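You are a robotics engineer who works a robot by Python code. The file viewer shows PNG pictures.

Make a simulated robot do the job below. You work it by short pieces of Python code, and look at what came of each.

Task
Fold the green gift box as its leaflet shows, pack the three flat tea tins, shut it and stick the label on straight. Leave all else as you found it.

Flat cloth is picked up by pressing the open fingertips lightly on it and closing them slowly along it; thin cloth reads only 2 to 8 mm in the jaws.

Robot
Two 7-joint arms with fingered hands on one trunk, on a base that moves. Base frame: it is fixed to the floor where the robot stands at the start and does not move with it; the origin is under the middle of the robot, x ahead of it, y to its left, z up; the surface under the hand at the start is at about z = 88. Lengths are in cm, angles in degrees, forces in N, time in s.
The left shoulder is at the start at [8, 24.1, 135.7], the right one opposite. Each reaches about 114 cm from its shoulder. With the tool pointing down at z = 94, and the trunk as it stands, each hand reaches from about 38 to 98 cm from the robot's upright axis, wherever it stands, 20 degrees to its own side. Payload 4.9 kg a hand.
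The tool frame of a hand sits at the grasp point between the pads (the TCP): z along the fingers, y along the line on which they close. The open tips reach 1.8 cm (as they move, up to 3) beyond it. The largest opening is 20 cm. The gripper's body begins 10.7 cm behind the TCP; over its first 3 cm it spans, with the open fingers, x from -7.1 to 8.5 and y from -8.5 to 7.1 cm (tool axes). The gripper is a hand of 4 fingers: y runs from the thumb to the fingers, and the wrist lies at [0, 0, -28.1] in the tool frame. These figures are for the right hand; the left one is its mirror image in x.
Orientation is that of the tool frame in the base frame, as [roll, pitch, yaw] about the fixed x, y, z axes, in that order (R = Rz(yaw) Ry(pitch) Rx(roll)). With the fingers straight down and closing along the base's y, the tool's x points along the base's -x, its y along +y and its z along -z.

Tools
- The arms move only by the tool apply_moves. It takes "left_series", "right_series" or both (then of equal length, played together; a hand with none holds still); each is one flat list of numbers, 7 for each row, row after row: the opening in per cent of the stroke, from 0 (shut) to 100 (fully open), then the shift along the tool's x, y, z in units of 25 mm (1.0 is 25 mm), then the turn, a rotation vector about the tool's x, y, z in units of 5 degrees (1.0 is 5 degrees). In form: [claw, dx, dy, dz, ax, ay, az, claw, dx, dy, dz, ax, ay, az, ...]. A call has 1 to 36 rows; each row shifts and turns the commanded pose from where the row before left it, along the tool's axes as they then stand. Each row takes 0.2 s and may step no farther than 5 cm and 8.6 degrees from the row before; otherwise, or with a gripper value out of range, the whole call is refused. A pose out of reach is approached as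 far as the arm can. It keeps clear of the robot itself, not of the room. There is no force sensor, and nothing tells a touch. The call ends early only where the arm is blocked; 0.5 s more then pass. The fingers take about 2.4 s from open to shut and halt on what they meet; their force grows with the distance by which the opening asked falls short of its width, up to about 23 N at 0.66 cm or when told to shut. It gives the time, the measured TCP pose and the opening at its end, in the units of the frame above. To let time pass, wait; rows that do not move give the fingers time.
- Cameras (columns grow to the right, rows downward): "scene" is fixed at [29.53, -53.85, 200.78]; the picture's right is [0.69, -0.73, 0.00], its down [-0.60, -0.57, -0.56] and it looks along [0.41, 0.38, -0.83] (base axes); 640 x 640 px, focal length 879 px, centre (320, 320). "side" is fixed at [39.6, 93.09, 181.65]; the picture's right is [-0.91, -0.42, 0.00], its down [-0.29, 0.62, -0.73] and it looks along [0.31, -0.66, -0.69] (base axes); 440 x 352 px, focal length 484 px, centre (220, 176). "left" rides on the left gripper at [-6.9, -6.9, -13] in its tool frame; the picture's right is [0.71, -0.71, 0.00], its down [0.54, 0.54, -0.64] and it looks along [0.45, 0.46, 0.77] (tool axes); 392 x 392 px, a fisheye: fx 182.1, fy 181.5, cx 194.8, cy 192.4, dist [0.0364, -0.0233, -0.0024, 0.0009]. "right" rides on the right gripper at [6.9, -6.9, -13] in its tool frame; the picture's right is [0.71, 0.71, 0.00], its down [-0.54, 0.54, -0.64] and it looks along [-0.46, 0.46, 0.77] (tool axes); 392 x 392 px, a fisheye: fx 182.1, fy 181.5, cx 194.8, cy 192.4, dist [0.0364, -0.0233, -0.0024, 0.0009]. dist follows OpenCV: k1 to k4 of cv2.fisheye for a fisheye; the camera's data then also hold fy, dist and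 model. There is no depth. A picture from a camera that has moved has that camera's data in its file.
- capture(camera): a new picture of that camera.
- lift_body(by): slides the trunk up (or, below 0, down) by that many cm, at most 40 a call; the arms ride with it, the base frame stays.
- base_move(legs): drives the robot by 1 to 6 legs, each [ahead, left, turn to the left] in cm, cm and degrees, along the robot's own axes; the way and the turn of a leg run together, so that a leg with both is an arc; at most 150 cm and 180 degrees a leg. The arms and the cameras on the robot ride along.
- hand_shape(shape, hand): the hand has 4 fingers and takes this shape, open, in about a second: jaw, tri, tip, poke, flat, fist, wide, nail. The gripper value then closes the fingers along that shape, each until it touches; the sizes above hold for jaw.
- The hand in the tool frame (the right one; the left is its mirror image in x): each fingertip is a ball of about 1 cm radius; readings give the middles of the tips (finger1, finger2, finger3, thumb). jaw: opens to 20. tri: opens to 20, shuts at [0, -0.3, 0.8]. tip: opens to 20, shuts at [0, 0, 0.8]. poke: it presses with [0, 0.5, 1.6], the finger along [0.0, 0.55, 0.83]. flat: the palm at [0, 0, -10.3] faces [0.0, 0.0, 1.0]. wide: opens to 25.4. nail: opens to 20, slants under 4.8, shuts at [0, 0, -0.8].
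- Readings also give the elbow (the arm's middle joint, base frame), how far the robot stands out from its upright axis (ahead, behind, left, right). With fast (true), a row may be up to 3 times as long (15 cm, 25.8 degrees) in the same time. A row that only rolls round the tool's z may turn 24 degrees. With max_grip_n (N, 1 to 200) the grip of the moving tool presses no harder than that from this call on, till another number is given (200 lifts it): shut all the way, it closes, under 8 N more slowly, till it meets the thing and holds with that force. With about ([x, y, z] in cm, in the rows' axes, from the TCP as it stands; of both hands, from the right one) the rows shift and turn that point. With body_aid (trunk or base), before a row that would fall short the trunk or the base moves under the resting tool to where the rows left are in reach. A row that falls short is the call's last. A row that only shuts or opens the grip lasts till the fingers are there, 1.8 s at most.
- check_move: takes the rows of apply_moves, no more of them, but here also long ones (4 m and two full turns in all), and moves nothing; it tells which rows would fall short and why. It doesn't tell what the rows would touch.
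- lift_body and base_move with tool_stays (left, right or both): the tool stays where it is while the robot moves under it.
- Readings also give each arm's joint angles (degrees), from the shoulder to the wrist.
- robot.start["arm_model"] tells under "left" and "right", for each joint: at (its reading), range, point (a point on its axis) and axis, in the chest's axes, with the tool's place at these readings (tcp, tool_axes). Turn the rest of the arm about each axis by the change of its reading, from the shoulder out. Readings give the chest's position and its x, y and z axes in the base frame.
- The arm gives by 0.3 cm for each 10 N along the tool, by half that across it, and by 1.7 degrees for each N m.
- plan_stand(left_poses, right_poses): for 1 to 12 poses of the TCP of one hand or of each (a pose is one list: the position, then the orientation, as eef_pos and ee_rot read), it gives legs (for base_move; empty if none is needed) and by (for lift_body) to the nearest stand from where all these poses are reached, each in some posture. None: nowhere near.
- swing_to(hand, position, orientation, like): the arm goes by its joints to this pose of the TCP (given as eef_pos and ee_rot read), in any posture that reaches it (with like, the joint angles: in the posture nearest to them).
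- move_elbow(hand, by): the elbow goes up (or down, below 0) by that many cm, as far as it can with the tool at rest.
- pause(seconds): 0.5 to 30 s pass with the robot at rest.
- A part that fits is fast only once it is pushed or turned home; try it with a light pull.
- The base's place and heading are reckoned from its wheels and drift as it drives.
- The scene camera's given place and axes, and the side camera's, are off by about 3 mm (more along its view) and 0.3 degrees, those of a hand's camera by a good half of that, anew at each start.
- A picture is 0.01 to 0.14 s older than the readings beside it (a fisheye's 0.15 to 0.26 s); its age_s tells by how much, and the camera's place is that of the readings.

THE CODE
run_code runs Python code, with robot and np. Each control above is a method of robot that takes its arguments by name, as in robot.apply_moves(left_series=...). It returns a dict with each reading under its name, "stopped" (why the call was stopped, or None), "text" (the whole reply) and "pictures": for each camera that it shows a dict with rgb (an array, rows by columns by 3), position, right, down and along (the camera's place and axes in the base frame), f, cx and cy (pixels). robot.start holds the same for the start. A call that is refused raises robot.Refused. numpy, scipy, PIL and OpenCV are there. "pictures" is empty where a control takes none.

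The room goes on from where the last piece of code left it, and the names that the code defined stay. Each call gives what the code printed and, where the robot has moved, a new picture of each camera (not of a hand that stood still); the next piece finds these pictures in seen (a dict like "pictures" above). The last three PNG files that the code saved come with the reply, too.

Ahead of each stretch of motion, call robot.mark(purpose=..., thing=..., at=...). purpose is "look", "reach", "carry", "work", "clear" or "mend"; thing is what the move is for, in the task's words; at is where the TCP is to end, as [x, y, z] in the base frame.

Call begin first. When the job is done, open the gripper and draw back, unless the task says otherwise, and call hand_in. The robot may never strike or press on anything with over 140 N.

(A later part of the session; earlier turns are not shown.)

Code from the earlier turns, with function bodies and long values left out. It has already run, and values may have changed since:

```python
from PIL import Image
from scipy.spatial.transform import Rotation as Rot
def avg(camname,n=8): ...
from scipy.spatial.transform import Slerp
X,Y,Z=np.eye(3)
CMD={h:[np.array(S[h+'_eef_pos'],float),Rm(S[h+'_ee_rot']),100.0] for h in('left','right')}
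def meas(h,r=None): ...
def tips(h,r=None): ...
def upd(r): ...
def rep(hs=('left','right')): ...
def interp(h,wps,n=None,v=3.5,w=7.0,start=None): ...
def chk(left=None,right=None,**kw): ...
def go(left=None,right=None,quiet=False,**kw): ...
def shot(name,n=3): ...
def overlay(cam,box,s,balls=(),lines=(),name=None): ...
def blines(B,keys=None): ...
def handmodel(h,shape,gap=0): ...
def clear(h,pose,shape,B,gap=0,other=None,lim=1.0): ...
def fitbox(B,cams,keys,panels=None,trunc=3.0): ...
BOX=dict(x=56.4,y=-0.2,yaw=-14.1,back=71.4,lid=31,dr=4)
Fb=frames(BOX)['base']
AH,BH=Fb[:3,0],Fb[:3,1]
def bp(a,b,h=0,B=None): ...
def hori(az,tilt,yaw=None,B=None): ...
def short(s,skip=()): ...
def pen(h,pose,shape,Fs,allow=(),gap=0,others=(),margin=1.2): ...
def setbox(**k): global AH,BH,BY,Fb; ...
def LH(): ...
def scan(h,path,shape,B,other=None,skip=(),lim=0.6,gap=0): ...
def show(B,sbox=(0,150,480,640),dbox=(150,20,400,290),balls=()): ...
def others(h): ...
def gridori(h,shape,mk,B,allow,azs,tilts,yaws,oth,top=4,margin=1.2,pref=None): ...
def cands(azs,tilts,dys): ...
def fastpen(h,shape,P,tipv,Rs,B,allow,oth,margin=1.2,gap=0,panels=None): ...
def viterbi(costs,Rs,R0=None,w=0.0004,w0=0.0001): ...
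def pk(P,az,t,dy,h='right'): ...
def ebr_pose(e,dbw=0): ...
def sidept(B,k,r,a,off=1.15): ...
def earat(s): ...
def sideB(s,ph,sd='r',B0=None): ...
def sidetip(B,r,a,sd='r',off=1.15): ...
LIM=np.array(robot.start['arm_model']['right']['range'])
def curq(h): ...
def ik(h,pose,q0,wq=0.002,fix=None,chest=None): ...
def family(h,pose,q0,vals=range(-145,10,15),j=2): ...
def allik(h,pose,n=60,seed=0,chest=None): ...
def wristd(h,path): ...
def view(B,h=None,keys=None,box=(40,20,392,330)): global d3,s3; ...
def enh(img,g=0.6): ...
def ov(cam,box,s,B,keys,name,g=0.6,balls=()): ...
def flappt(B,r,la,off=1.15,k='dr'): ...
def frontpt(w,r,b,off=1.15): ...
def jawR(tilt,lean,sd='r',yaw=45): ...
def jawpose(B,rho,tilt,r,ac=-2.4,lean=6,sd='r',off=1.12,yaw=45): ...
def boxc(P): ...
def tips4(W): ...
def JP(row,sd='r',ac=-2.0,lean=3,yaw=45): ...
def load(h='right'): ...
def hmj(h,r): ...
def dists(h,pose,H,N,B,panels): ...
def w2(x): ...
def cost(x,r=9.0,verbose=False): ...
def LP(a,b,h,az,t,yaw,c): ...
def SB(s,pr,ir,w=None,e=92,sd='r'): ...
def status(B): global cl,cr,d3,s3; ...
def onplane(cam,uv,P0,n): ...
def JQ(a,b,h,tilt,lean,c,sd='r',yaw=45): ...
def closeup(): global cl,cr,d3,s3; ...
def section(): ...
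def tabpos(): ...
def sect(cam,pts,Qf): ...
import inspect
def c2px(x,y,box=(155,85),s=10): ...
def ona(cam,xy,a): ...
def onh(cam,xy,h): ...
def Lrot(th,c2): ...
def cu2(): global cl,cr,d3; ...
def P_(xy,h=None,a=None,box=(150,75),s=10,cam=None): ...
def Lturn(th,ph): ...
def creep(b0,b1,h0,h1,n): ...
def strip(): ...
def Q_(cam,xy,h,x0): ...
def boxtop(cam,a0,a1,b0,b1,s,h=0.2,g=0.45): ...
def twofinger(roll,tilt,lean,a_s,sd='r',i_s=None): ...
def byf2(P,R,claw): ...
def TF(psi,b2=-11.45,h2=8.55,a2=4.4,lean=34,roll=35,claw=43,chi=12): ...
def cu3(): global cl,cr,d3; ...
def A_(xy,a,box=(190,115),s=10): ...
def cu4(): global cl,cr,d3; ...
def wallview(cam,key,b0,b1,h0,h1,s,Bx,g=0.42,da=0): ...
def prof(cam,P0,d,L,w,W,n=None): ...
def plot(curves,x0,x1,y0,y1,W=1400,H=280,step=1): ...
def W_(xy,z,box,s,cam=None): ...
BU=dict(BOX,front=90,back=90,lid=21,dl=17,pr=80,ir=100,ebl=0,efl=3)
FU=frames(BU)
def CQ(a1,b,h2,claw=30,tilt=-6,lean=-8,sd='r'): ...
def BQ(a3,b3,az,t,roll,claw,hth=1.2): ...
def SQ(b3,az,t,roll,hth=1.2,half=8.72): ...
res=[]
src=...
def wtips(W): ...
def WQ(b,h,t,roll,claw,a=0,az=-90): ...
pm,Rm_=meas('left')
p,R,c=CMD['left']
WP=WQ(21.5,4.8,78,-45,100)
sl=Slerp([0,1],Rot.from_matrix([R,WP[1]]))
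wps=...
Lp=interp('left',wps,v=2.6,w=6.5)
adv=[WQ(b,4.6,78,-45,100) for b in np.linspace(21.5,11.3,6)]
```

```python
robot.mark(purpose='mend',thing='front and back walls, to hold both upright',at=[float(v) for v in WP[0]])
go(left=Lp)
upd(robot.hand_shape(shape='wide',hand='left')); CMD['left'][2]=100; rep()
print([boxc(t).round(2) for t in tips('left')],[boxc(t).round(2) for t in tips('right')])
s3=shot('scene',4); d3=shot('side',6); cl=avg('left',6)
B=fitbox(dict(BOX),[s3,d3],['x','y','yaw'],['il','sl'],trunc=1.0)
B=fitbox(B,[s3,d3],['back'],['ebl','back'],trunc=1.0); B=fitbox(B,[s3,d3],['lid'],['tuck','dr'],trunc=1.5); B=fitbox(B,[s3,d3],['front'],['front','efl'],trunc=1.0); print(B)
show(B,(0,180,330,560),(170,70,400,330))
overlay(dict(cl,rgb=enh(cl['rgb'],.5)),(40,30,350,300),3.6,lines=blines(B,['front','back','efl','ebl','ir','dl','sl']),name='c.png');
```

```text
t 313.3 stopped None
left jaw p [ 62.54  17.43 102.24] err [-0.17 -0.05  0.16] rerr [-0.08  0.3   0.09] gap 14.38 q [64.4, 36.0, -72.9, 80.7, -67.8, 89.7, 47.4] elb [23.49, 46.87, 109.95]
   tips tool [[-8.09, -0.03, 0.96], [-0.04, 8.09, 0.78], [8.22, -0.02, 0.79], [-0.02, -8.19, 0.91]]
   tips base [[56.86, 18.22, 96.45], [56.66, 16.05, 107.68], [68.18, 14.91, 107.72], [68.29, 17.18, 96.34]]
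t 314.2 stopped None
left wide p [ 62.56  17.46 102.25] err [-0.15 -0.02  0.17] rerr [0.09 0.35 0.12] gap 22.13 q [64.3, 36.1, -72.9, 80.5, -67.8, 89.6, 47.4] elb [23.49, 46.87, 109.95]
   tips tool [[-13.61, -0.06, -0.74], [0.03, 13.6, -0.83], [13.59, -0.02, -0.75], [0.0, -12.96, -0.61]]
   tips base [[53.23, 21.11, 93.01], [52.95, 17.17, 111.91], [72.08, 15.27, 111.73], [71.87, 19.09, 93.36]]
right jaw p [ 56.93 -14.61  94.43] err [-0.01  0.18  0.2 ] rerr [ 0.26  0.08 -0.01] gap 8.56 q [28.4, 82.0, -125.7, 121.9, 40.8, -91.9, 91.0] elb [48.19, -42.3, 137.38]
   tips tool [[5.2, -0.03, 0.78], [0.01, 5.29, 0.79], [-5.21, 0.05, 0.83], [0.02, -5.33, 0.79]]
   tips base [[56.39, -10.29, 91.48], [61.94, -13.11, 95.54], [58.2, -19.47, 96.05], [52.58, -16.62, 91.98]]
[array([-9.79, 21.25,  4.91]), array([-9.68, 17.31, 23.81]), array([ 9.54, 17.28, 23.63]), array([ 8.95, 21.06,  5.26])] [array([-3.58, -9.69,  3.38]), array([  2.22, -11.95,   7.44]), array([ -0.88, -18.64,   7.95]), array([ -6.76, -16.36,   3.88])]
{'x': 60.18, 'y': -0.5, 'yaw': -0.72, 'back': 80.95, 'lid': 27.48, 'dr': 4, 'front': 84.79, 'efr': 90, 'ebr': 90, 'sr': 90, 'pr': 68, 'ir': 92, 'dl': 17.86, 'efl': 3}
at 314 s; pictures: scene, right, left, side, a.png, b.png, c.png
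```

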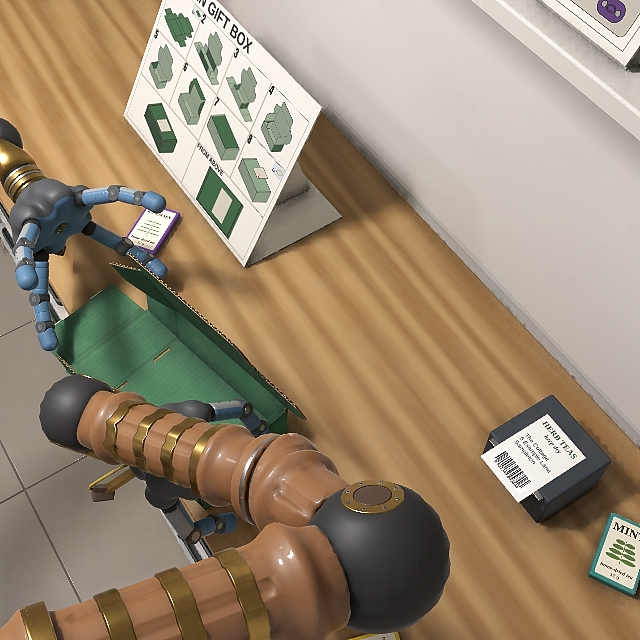

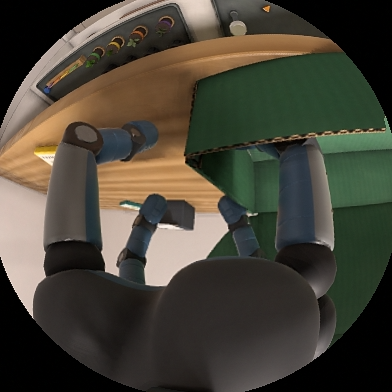

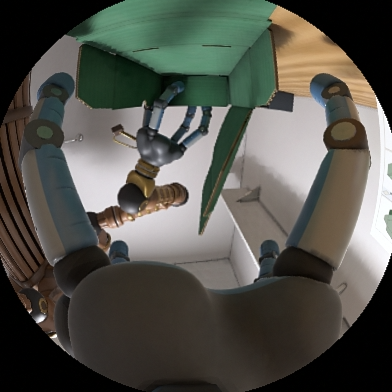

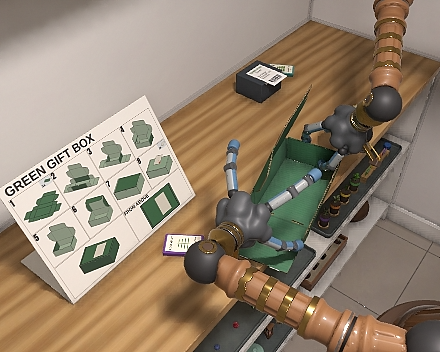

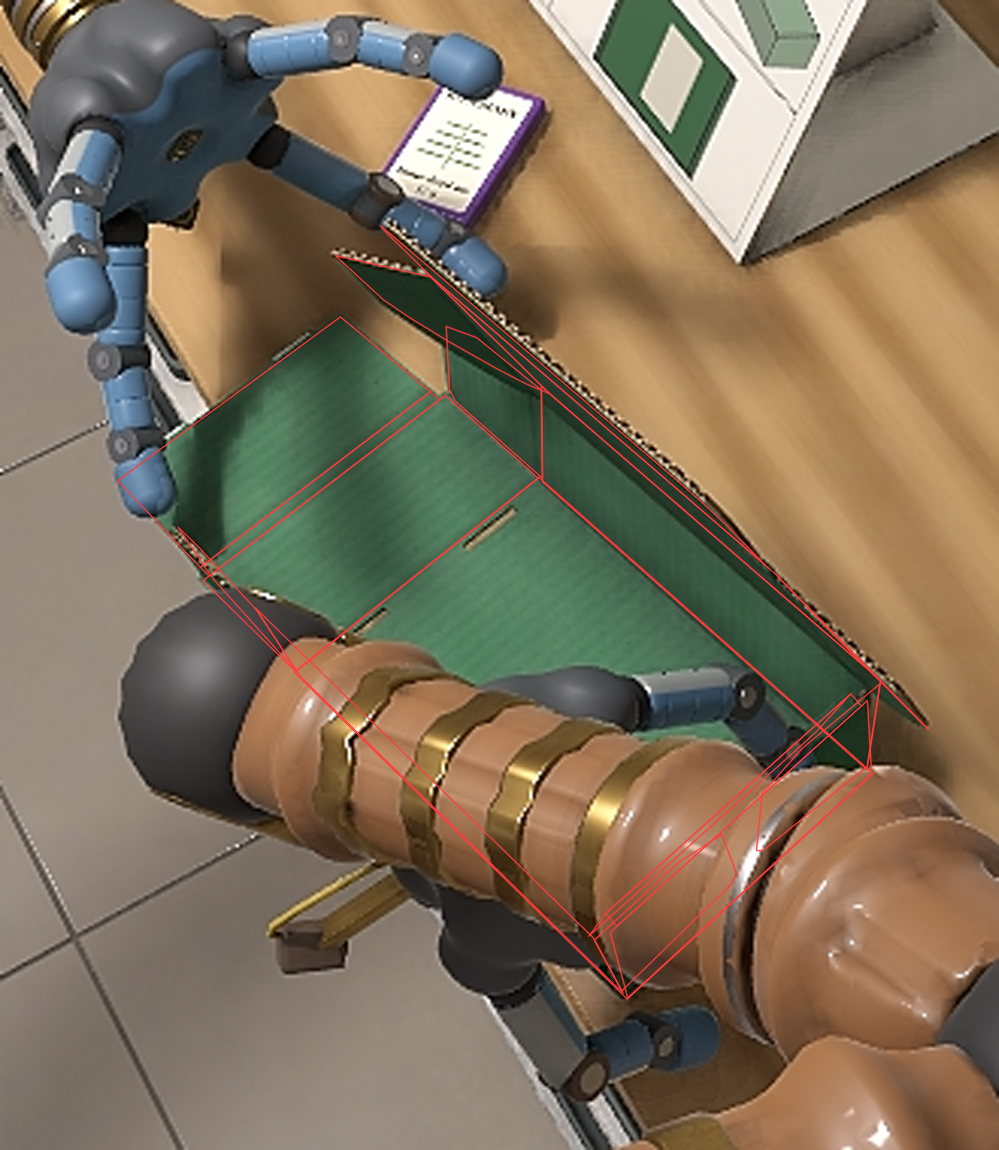

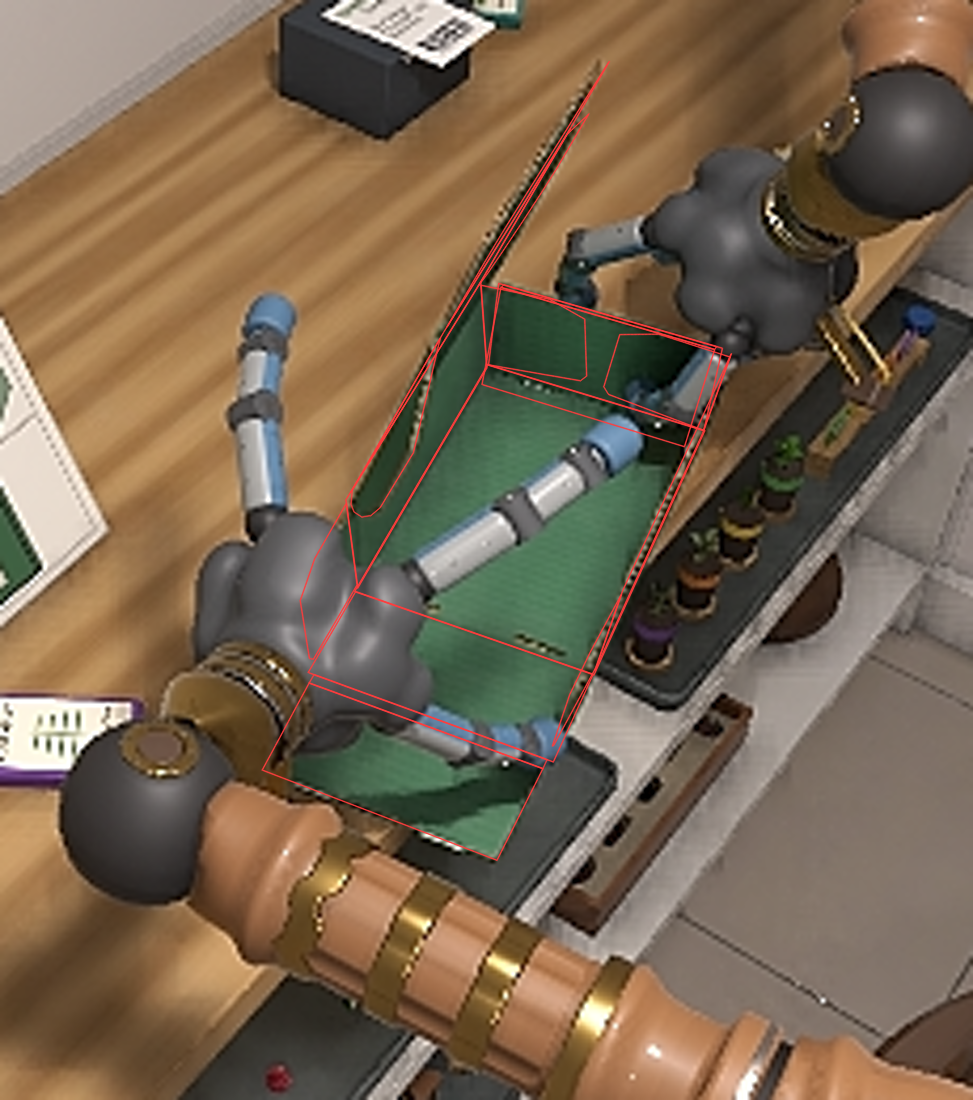

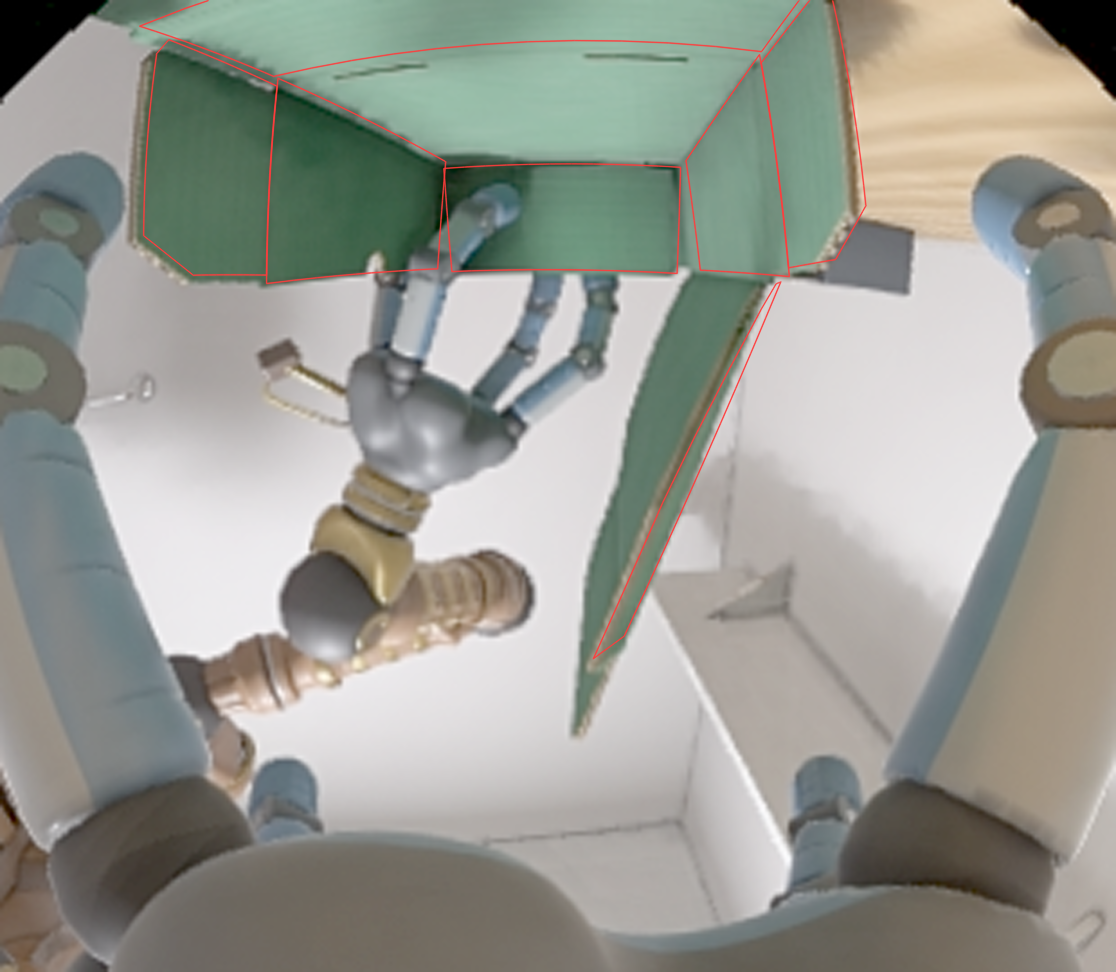

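```python
setbox(x=B['x'],y=B['y'],yaw=B['yaw'],back=82,front=85,lid=26)
adv=interp('left',[WQ(20.3,4.7,78,-45,100,a=0.35),WQ(16,4.6,78,-45,100,a=0.35),WQ(11.6,4.5,78,-45,100,a=0.3)],v=1.5,w=3)
print(len(adv)); scan('left',adv[::2],'wide',BOX,other=('right',CMD['right'],'jaw',8.6),skip=('/ebl','/efl'),lim=0.5,gap=25.4)
r=chk(left=adv)
robot.mark(purpose='work',thing='front and back walls, held upright',at=[float(v) for v in adv[-1][0]])
go(left=adv,max_grip_n=200)
print([boxc(t).round(2) for t in tips('left')],[boxc(t).round(2) for t in tips('right')])
def endview(Bx=None,box=(70,20,330,200),s=4.4):
    global cl; cl=avg('left',10); im=overlay(dict(cl,rgb=enh(cl['rgb'],.45)),box,s,lines=blines(Bx,['front','back','ir','sr','dl']) if Bx else ()); Image.fromarray(im[::-1,::-1]).save('a.png')
endview(); cr=avg('right',10); ov(cr,(170,110,290,230),8,B,None,'c.png',0.42);
```

```text
10
4 [ 60.6   8.8 101.8] f1_tip/front:0.3
every row is in reach
left fingertips at the last pose, as now bent (base frame): [[50.8, 11.0, 92.6], [50.8, 7.1, 111.5], [70.1, 6.7, 111.4], [70.2, 11.1, 92.6]]
t 316.9 stopped None
left wide p [ 60.36   8.18 101.75] err [-0.23  0.01 -0.03] rerr [ 0.69  0.21 -0.14] gap 25.37 q [68.5, 27.2, -78.1, 92.5, -77.4, 81.0, 55.0] elb [19.67, 42.44, 106.47]
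   tips tool [[-13.81, 0.09, -1.0], [0.03, 13.6, -0.83], [13.77, -0.01, -0.94], [0.0, -13.76, -1.19]]
   tips base [[50.54, 11.43, 92.54], [50.78, 7.01, 111.37], [70.12, 6.81, 111.41], [70.1, 11.33, 92.48]]
[array([-9.79, 11.81,  4.44]), array([-9.49,  7.4 , 23.27]), array([ 9.85,  7.44, 23.31]), array([ 9.77, 11.96,  4.38])] [array([-3.77, -9.77,  3.11]), array([  1.86, -12.74,   7.29]), array([ -1.86, -19.03,   7.8 ]), array([ -7.52, -16.24,   3.73])]
at 317 s; pictures: scene, left, side, a.png, c.png
```

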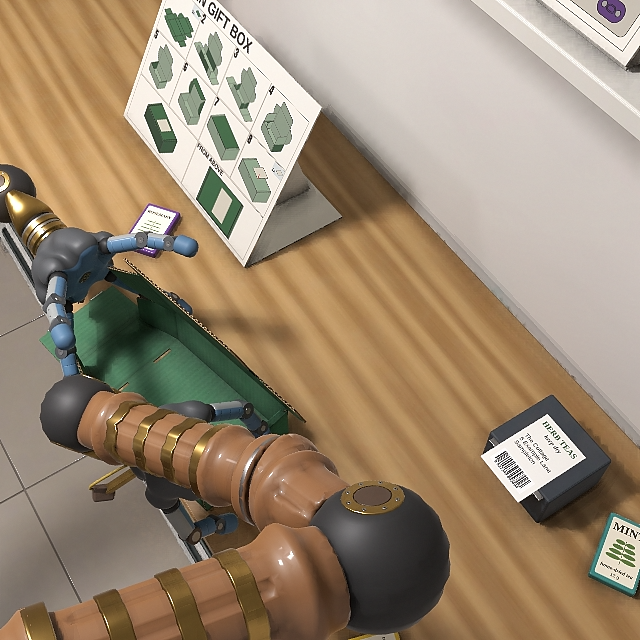

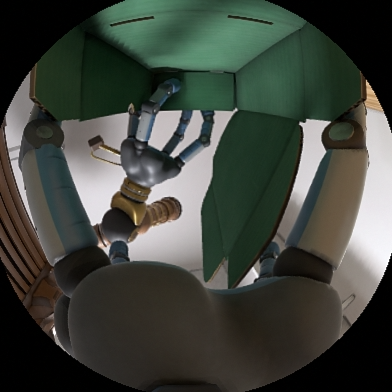

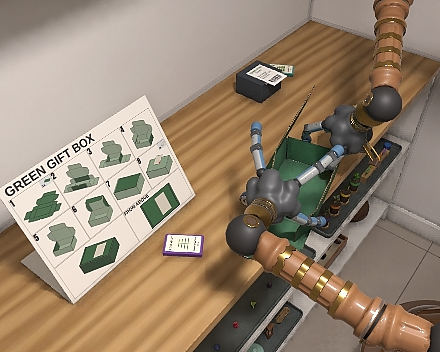

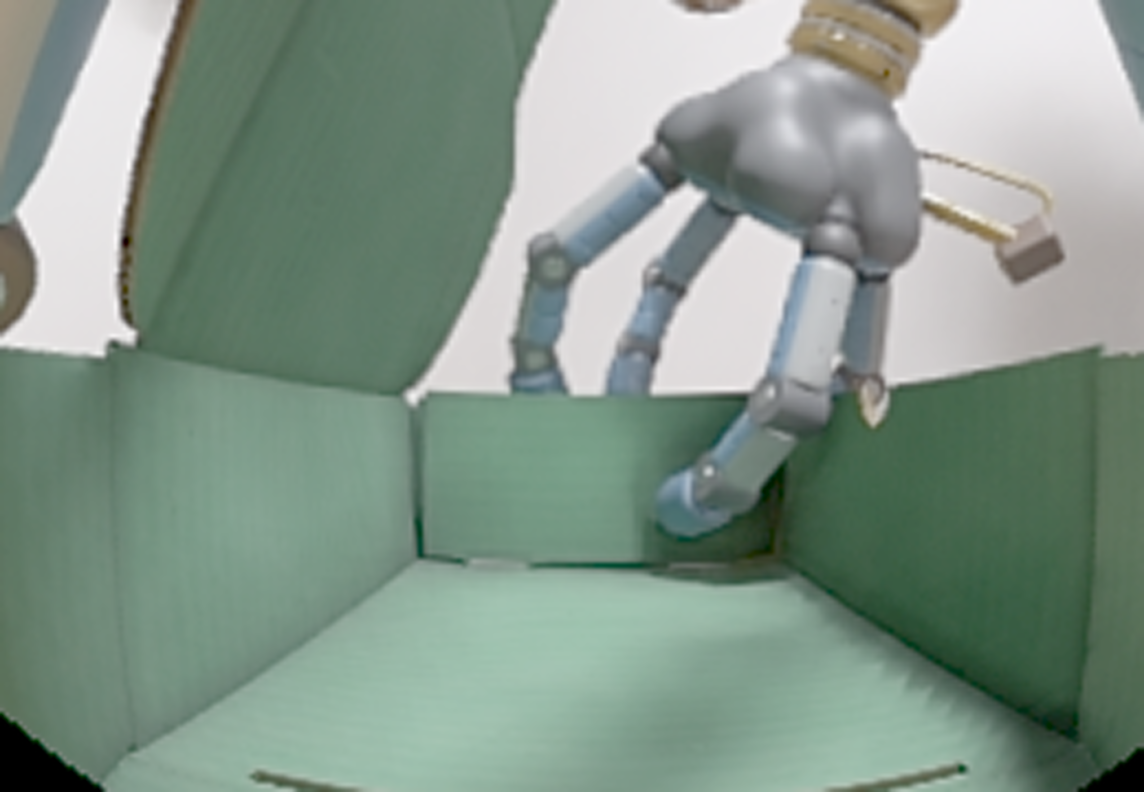

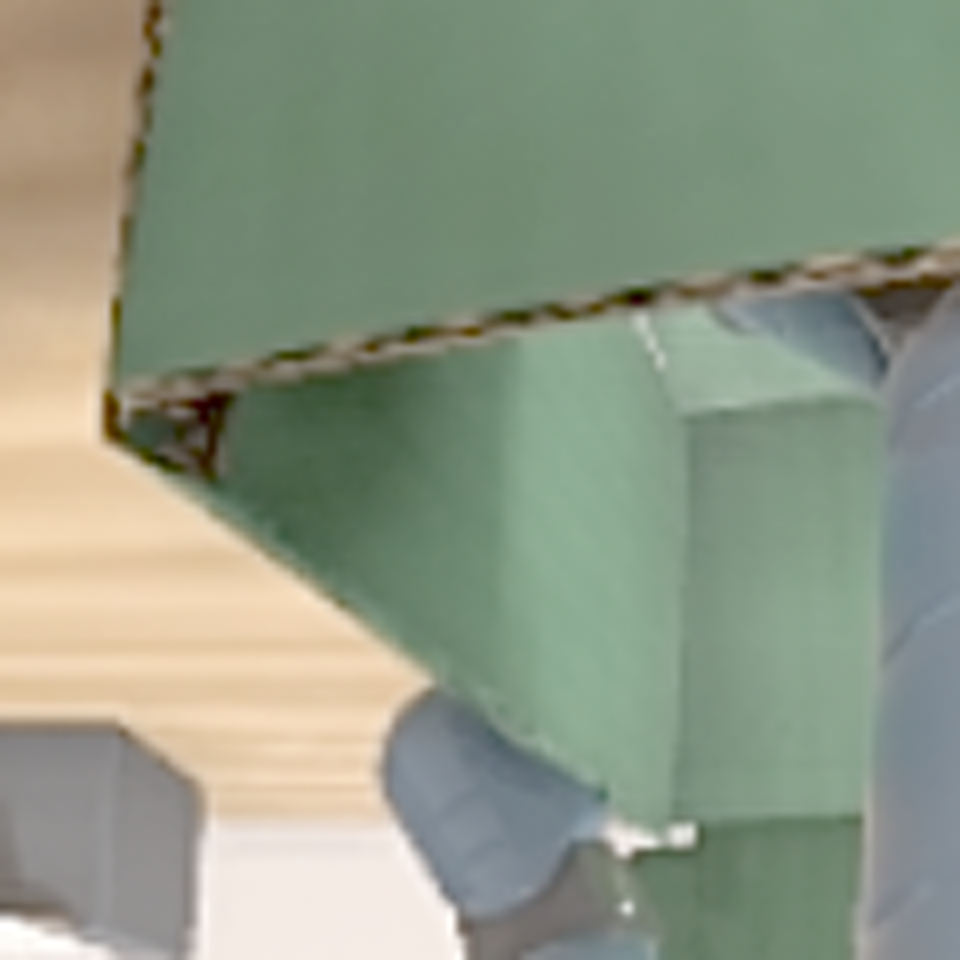

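```python
p,R,c=CMD['left']
path=[[p+Z*(-0.6*s)-AH*0.1*s,R,100-11*s] for s in(0.3,0.6,0.85,1,1,1)]
go(left=path)
print([boxc(t).round(2) for t in tips('left')],[boxc(t).round(2) for t in tips('right')])
endview(); cr=avg('right',10); ov(cr,(170,110,290,230),8,B,None,'c.png',0.42);
def leans():
    # fit wall leans from the left camera (end-on view)
    Bx=fitbox(dict(BOX),[cl],['x','y','yaw','front','back'],['front','back','ir'],trunc=1.5); return {k:Bx[k] for k in('x','y','yaw','front','back')}
print(leans())
```

```text
t 318.6 stopped None
left wide p [ 60.33   8.24 101.22] err [-0.16  0.07  0.04] rerr [ 0.86  0.28 -0.2 ] gap 21.91 q [68.6, 27.1, -78.3, 92.0, -77.6, 81.0, 54.5] elb [19.5, 42.58, 106.24]
   tips tool [[-12.24, 0.11, 0.11], [0.01, 11.58, 0.42], [11.6, -0.02, 0.28], [0.01, -12.08, 0.05]]
   tips base [[51.59, 10.18, 92.88], [52.15, 6.14, 109.16], [68.55, 6.01, 109.1], [68.87, 9.95, 92.85]]
[array([-8.73, 10.57,  4.78]), array([-8.11,  6.54, 21.06]), array([ 8.29,  6.62, 21.  ]), array([ 8.55, 10.56,  4.75])] [array([ -3.59, -10.12,   3.41]), array([  1.63, -13.2 ,   7.34]), array([ -1.91, -19.4 ,   7.93]), array([ -7.5 , -16.52,   3.84])]
{'x': 60.88, 'y': 1.65, 'yaw': -3.1, 'front': 95.37, 'back': 85.1}
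at 319 s; pictures: scene, left, side, a.png, c.png
```

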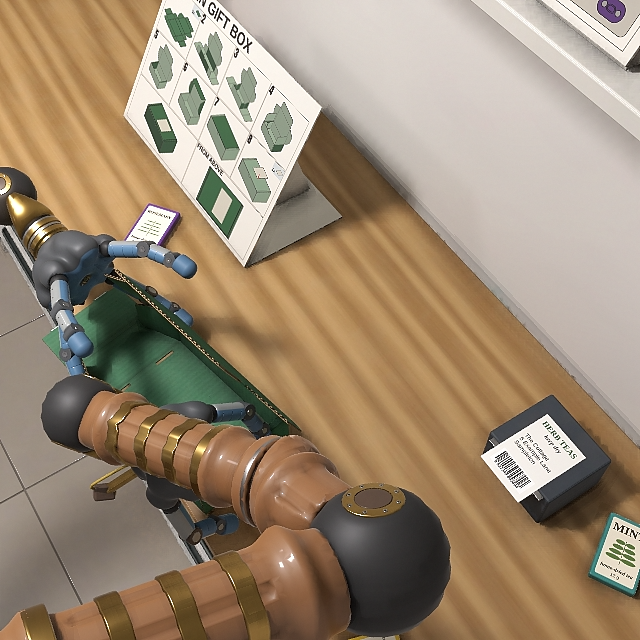

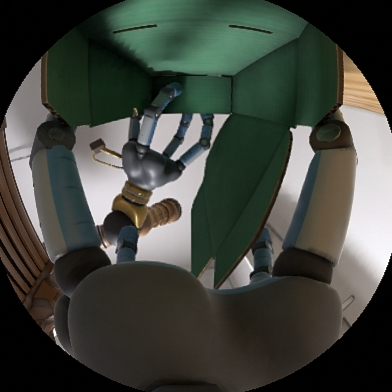

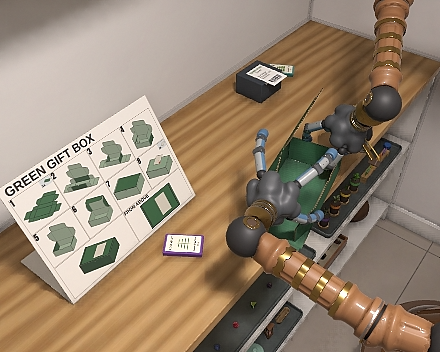

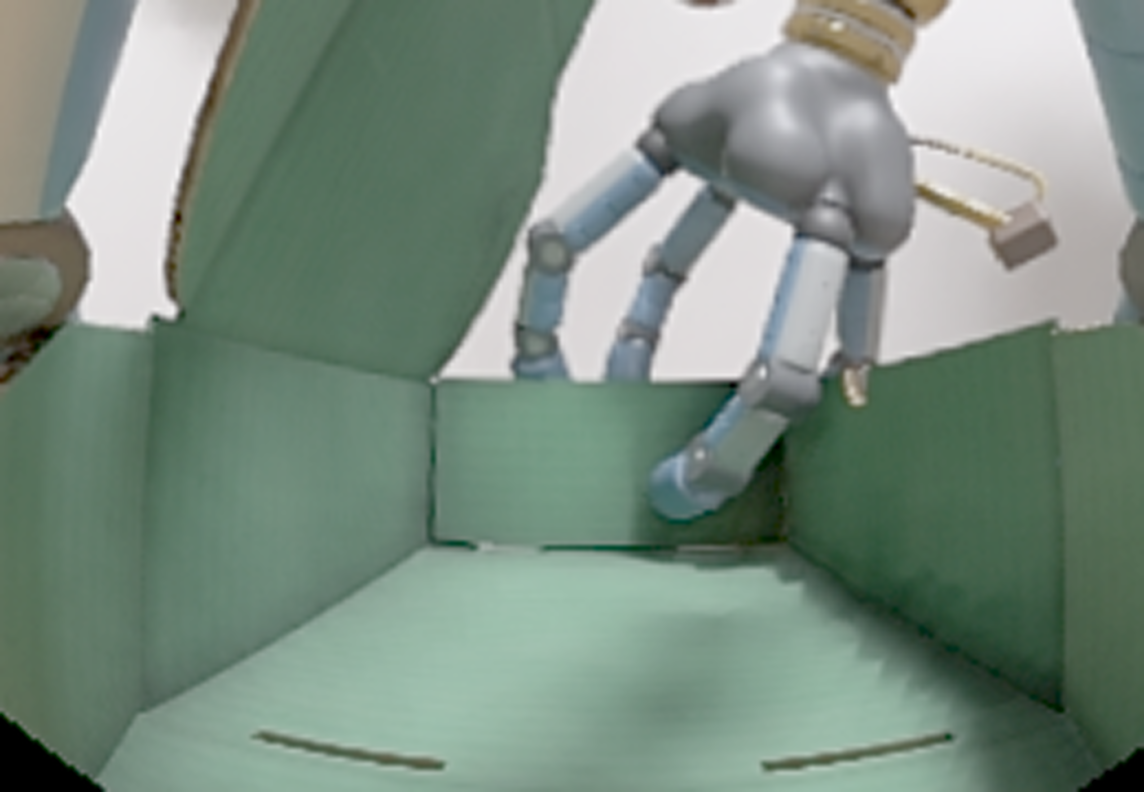

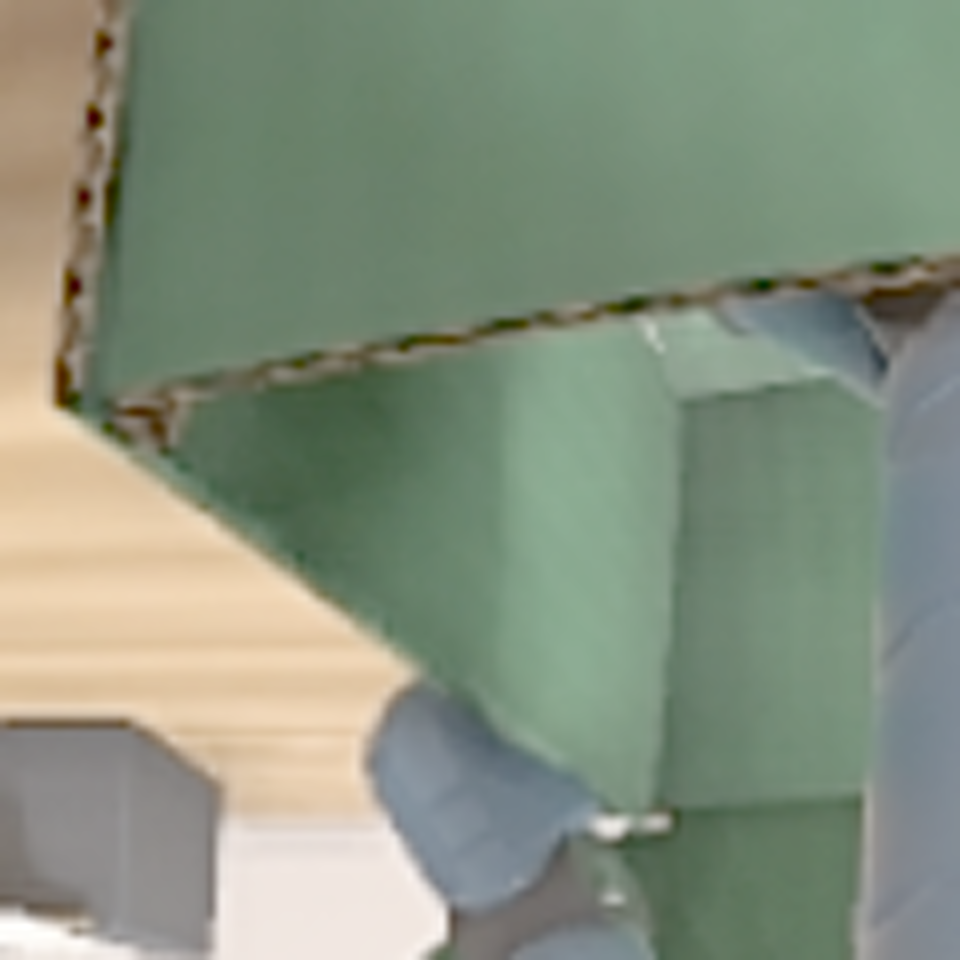

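```python
def gapview(n=16):
    global cl; cl=avg('left',n); return ov(cl,(145,62,245,120),7,B,None,None,0.45)[::-1,::-1]
g0=gapview()
p,R,c=CMD['right']
path=[[p-BH*0.6*s,R,c] for s in np.linspace(0.1,1,10)]; path+=[path[-1]]*2
robot.mark(purpose='work',thing='right inner side panel, tabs into slots',at=[float(v) for v in path[-1][0]])
go(right=path)
print([boxc(t).round(2) for t in tips('left')],[boxc(t).round(2) for t in tips('right')])
g1=gapview(); Image.fromarray(np.hstack([g0,g1])).save('a.png')
cr=avg('right',10); ov(cr,(170,110,290,230),8,B,None,'c.png',0.42);
```

```text
t 321.6 stopped None
right jaw p [ 56.93 -15.22  94.48] err [0.   0.17 0.25] rerr [ 0.55  0.13 -0.81] gap 8.55 q [29.2, 82.0, -125.8, 121.9, 40.7, -91.6, 91.0] elb [47.93, -42.66, 137.46]
   tips tool [[5.24, -0.15, 0.98], [0.12, 5.41, 0.84], [-5.21, 0.05, 0.83], [0.02, -5.33, 0.79]]
   tips base [[56.42, -10.95, 91.33], [62.07, -13.67, 95.54], [58.13, -20.1, 96.07], [52.55, -17.16, 92.02]]
[array([-9.06, 10.54,  4.64]), array([-8.42,  6.64, 21.25]), array([ 8.43,  6.51, 21.22]), array([ 8.45, 10.37,  4.56])] [array([ -3.63, -10.49,   3.23]), array([  2.06, -13.15,   7.44]), array([ -1.8 , -19.63,   7.97]), array([ -7.42, -16.76,   3.92])]
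at 322 s; pictures: scene, left, side, a.png, c.png
```

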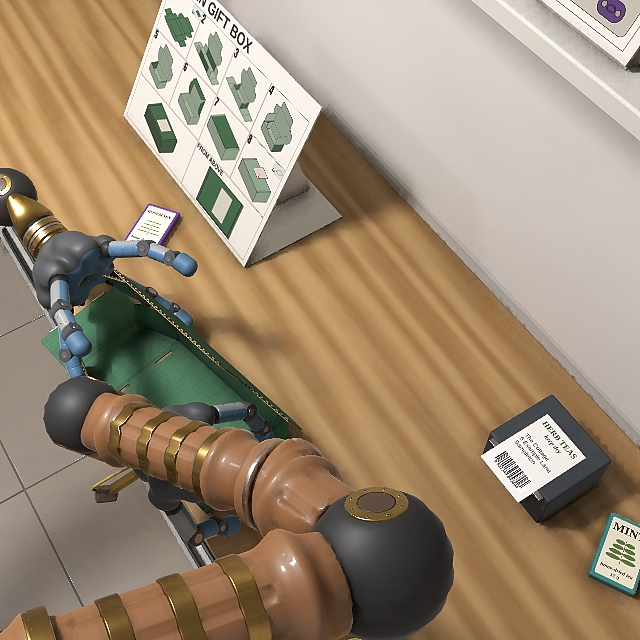

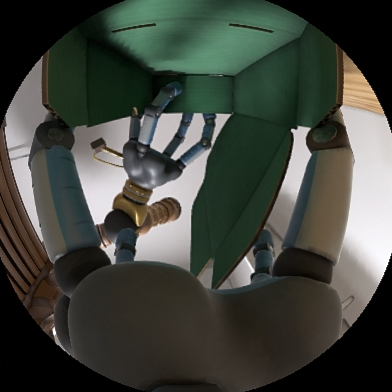

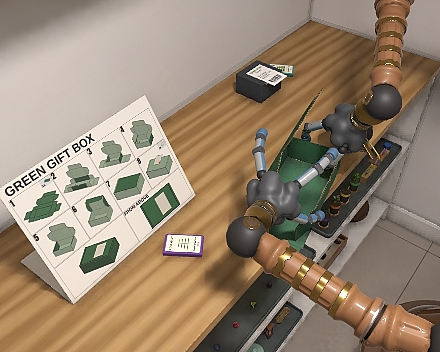

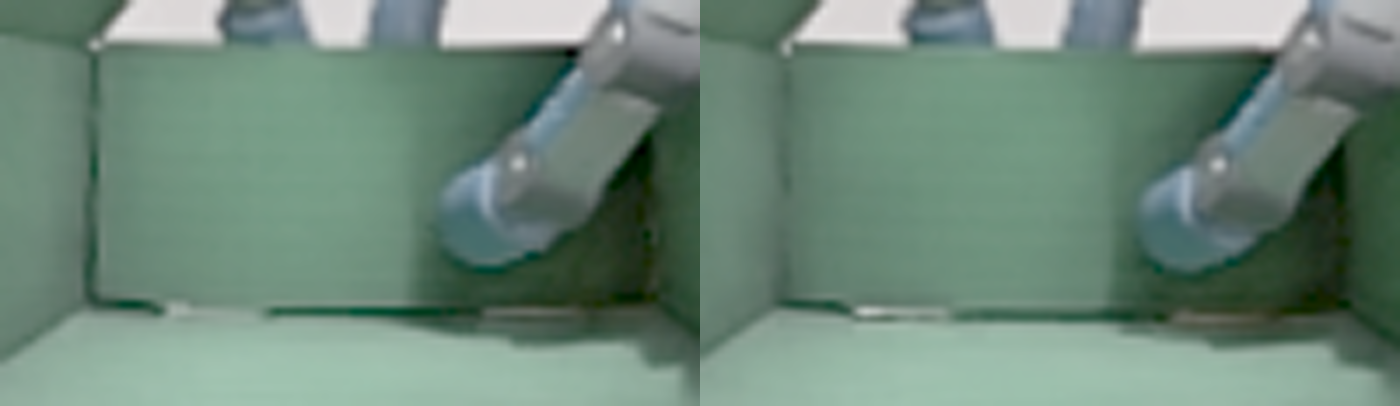

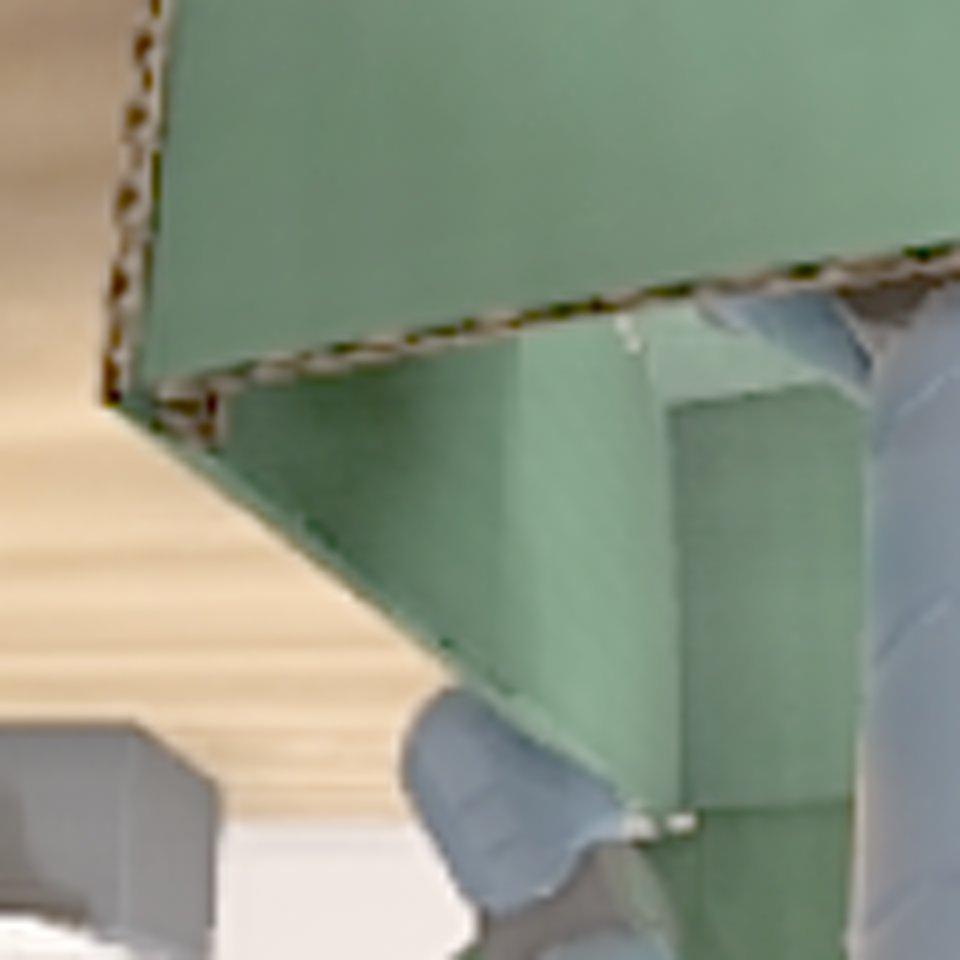

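```python
print([boxc(t).round(2) for t in tips4(CMD['right'])])
W1=TF(6.3,b2=-11.45,h2=9.1,a2=4.0); print([boxc(t).round(2) for t in tips4(W1)])
p,R,c=CMD['right']; sl=Slerp([0,1],Rot.from_matrix([R,W1[1]])); f10=boxc(tips4(CMD['right'])[0]); f11=boxc(tips4(W1)[0])
def byf1(P,R,claw=43): return [bp(P[0],P[1],P[2]+0.1)-R@np.array([1+claw/10,0,.85]),R,claw]
path=[byf1(f10+(f11-f10)*np.array([sa,sr,sh]),sl(sr).as_matrix()) for sa,sr,sh in[(0.1,0,0.3),(0.3,0.03,0.65),(0.5,0.15,0.92),(0.7,0.4,1),(0.9,0.7,1),(1,0.93,1),(1,1,1)]]
path+=[TF(6.3,b2=-11.45,h2=h,a2=4.0) for h in(8.85,8.6,8.45,8.45)]
scan('right',path,'jaw',dict(BOX,y=BOX['y']-0.3,front=91,back=91,lid=25,pr=68,ir=110),other=('left',CMD['left'],'wide',22),skip=('/e','_tip/'),lim=0.5,gap=8.6)
r=chk(right=path)
robot.mark(purpose='reach',thing='spine of the right side wall',at=[float(v) for v in path[-1][0]])
go(right=path)
print([boxc(t).round(2) for t in tips('right')],[boxc(t).round(2) for t in tips4(CMD['right'])])
g0=g1; g1=gapview(); Image.fromarray(np.hstack([g0,g1])).save('a.png')
cr=avg('right',10); ov(cr,(185,110,275,220),9,B,None,'c.png',0.42);
```

```text
[array([ -3.61, -10.55,   3.07]), array([  1.97, -13.38,   7.2 ]), array([ -1.75, -19.87,   7.78]), array([ -7.33, -17.04,   3.65])]
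[array([ -2.23, -10.83,   4.87]), array([  4.  , -11.45,   9.  ]), array([  2.88, -18.84,   9.58]), array([ -3.35, -18.22,   5.45])]
0 [ 57.1 -15.4  94.8] f1/front:-0.3 f1/ir:0.4
1 [ 57.4 -15.4  95.4] f1/front:0.2 f1/ir:0.4
2 [ 57.9 -15.4  95.9] f1/ir:0.4
3 [ 58.5 -15.4  96. ] f2/lid:0.2 f1/pr:0.3 f1/ir:0.2
4 [ 59.3 -15.3  96. ] f2/lid:0.1 f1/pr:0.1 f1/ir:-0.0
5 [ 59.8 -15.2  96. ] f2/lid:0.1 f1/sr:0.5 f1/pr:-0.1 f1/ir:-0.2
6 [ 59.9 -15.2  96. ] f1/front:0.5 f2/lid:0.1 f1/sr:0.4 f1/pr:-0.1 f1/ir:-0.3
7 [ 59.9 -15.2  95.8] f1/front:0.3 f2/lid:0.2 f1/sr:0.4 f1/pr:0.0 f1/ir:-0.3
8 [ 59.9 -15.2  95.5] f1/front:0.1 f2/lid:0.3 f1/sr:0.4 f1/pr:0.2 f1/ir:-0.3
9 [ 59.9 -15.2  95.4] f1/front:0.0 f2/lid:0.4 f1/sr:0.4 f1/pr:0.3 f1/ir:-0.3
10 [ 59.9 -15.2  95.4] f1/front:0.0 f2/lid:0.4 f1/sr:0.4 f1/pr:0.3 f1/ir:-0.3
every row is in reach
right fingertips at the last pose, as now bent (base frame): [[57.7, -11.4, 92.5], [63.9, -11.8, 96.7], [62.7, -19.2, 97.2], [56.5, -18.6, 93.1]]
t 324.3 stopped None
right jaw p [ 59.96 -14.96  95.68] err [0.09 0.25 0.3 ] rerr [ 0.84  0.66 -0.24] gap 8.52 q [32.7, 89.3, -130.0, 125.4, 33.0, -76.6, 75.9] elb [47.44, -45.8, 142.42]
   tips tool [[5.21, 0.08, 0.78], [-0.01, 5.26, 0.83], [-5.21, 0.05, 0.83], [0.02, -5.33, 0.79]]
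   tips base [[57.96, -11.01, 92.83], [64.12, -11.82, 96.75], [62.9, -19.06, 97.23], [56.59, -18.37, 93.22]]
[array([ -2.09, -10.54,   4.73]), array([  4.08, -11.27,   8.65]), array([  2.95, -18.52,   9.13]), array([ -3.36, -17.92,   5.12])] [array([ -2.23, -10.83,   4.22]), array([  4.  , -11.45,   8.35]), array([  2.88, -18.84,   8.93]), array([ -3.35, -18.22,   4.8 ])]
at 324 s; pictures: scene, right, side, a.png, c.png
```

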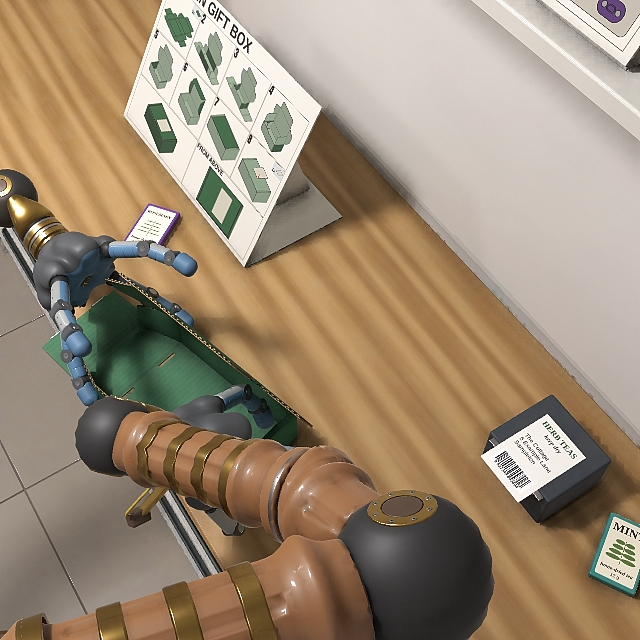

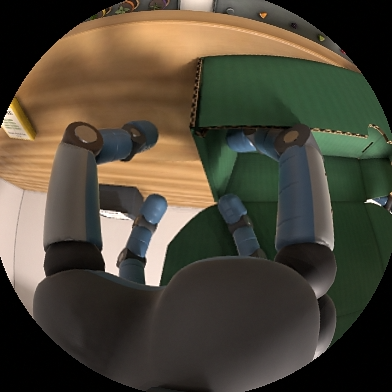

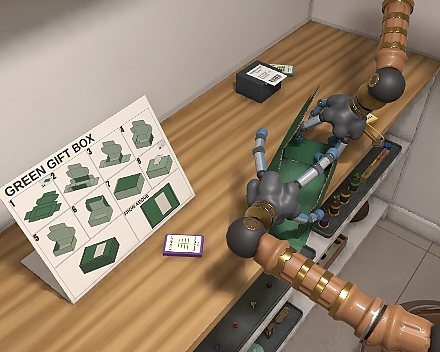

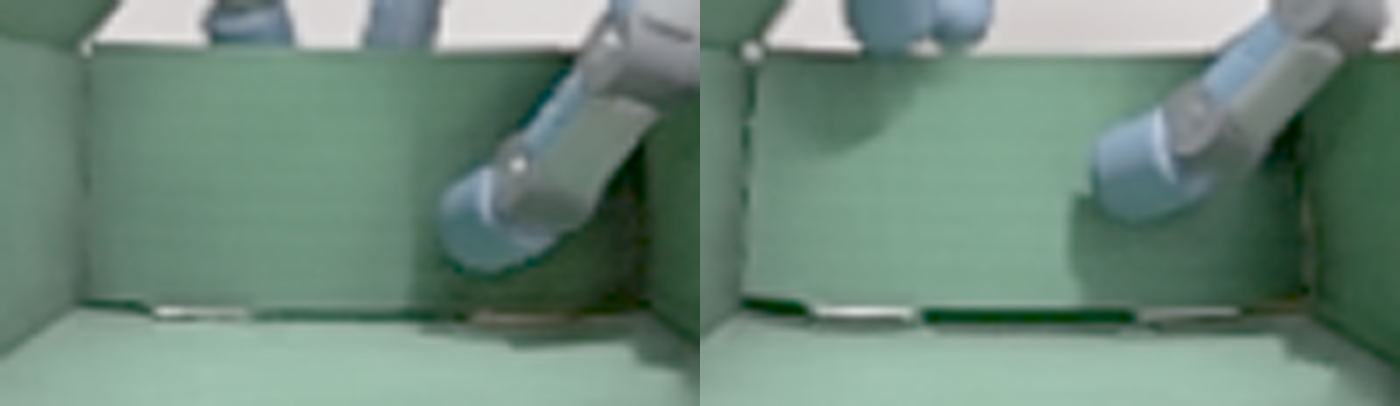

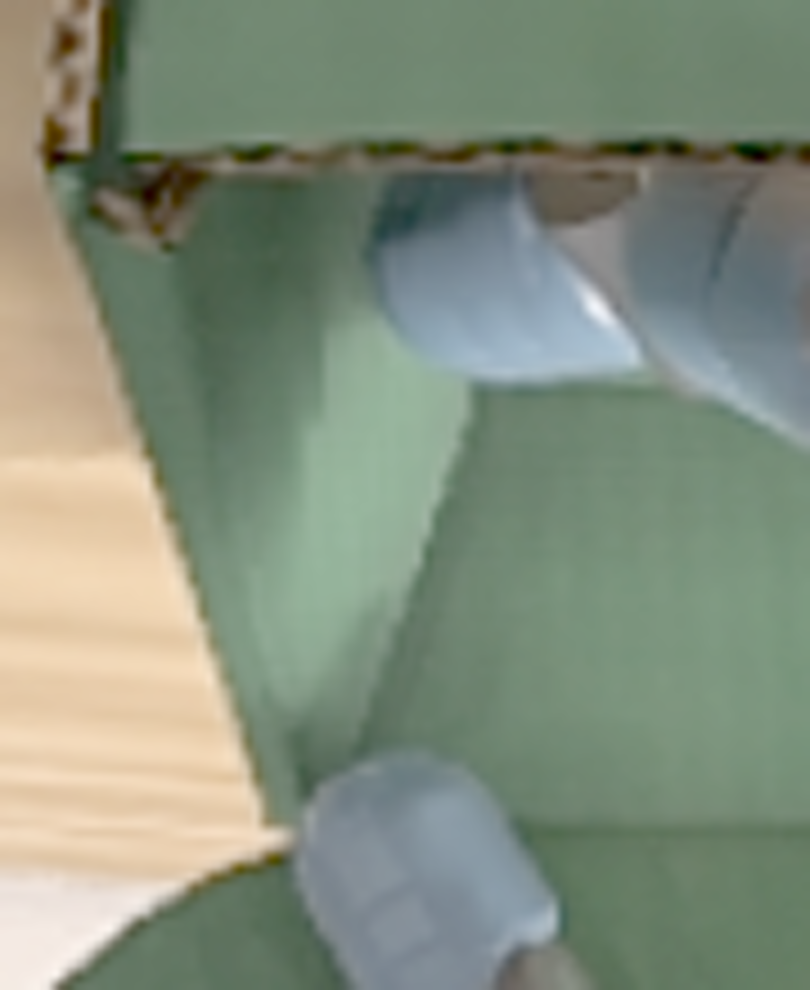

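```python
def rc(n=10):
    c=avg('right',n); c=dict(c); c['cx']-=1.7; c['cy']-=2.8; return c
cr=rc(); s3=shot('scene',4); d3=shot('side',6)
B=dict(BOX,front=91,back=91,lid=25,pr=66,ir=100); B['y']-=0.9
B=fitbox(B,[s3,d3],['x','y','yaw'],['il','sl','back'],trunc=1.0); print({k:B[k] for k in('x','y','yaw')})
def corner(cam,uv,z): return onplane(cam,uv,[0,0,z],Z)
def cu5(B,box=(150,40,300,230),s=5.5):
    overlay(dict(cr,rgb=enh(cr['rgb'],.42)),box,s,balls=tips('right'),lines=blines(B,['sr','pr','ir','front','back']),name='c.png')
cu5(B); show(B,(0,180,330,560),(170,70,400,330)); rep(['left'])
```

```text
{'x': 60.45, 'y': -2.27, 'yaw': 1.26}
t 324.3 stopped None
left wide p [ 60.2    8.01 101.29] err [-0.29 -0.16  0.11] rerr [ 0.18  0.23 -0.02] gap 22.39 q [68.5, 26.8, -78.2, 91.8, -77.2, 81.0, 54.2] elb [19.61, 42.29, 105.97]
   tips tool [[-12.2, 0.14, 0.09], [-0.02, 11.89, 0.22], [11.97, 0.05, 0.22], [-0.03, -12.13, 0.07]]
   tips base [[51.46, 9.83, 92.97], [51.79, 6.13, 109.48], [68.64, 5.89, 109.52], [68.74, 9.64, 92.84]]
at 324 s; pictures: c.png, a.png, b.png
```

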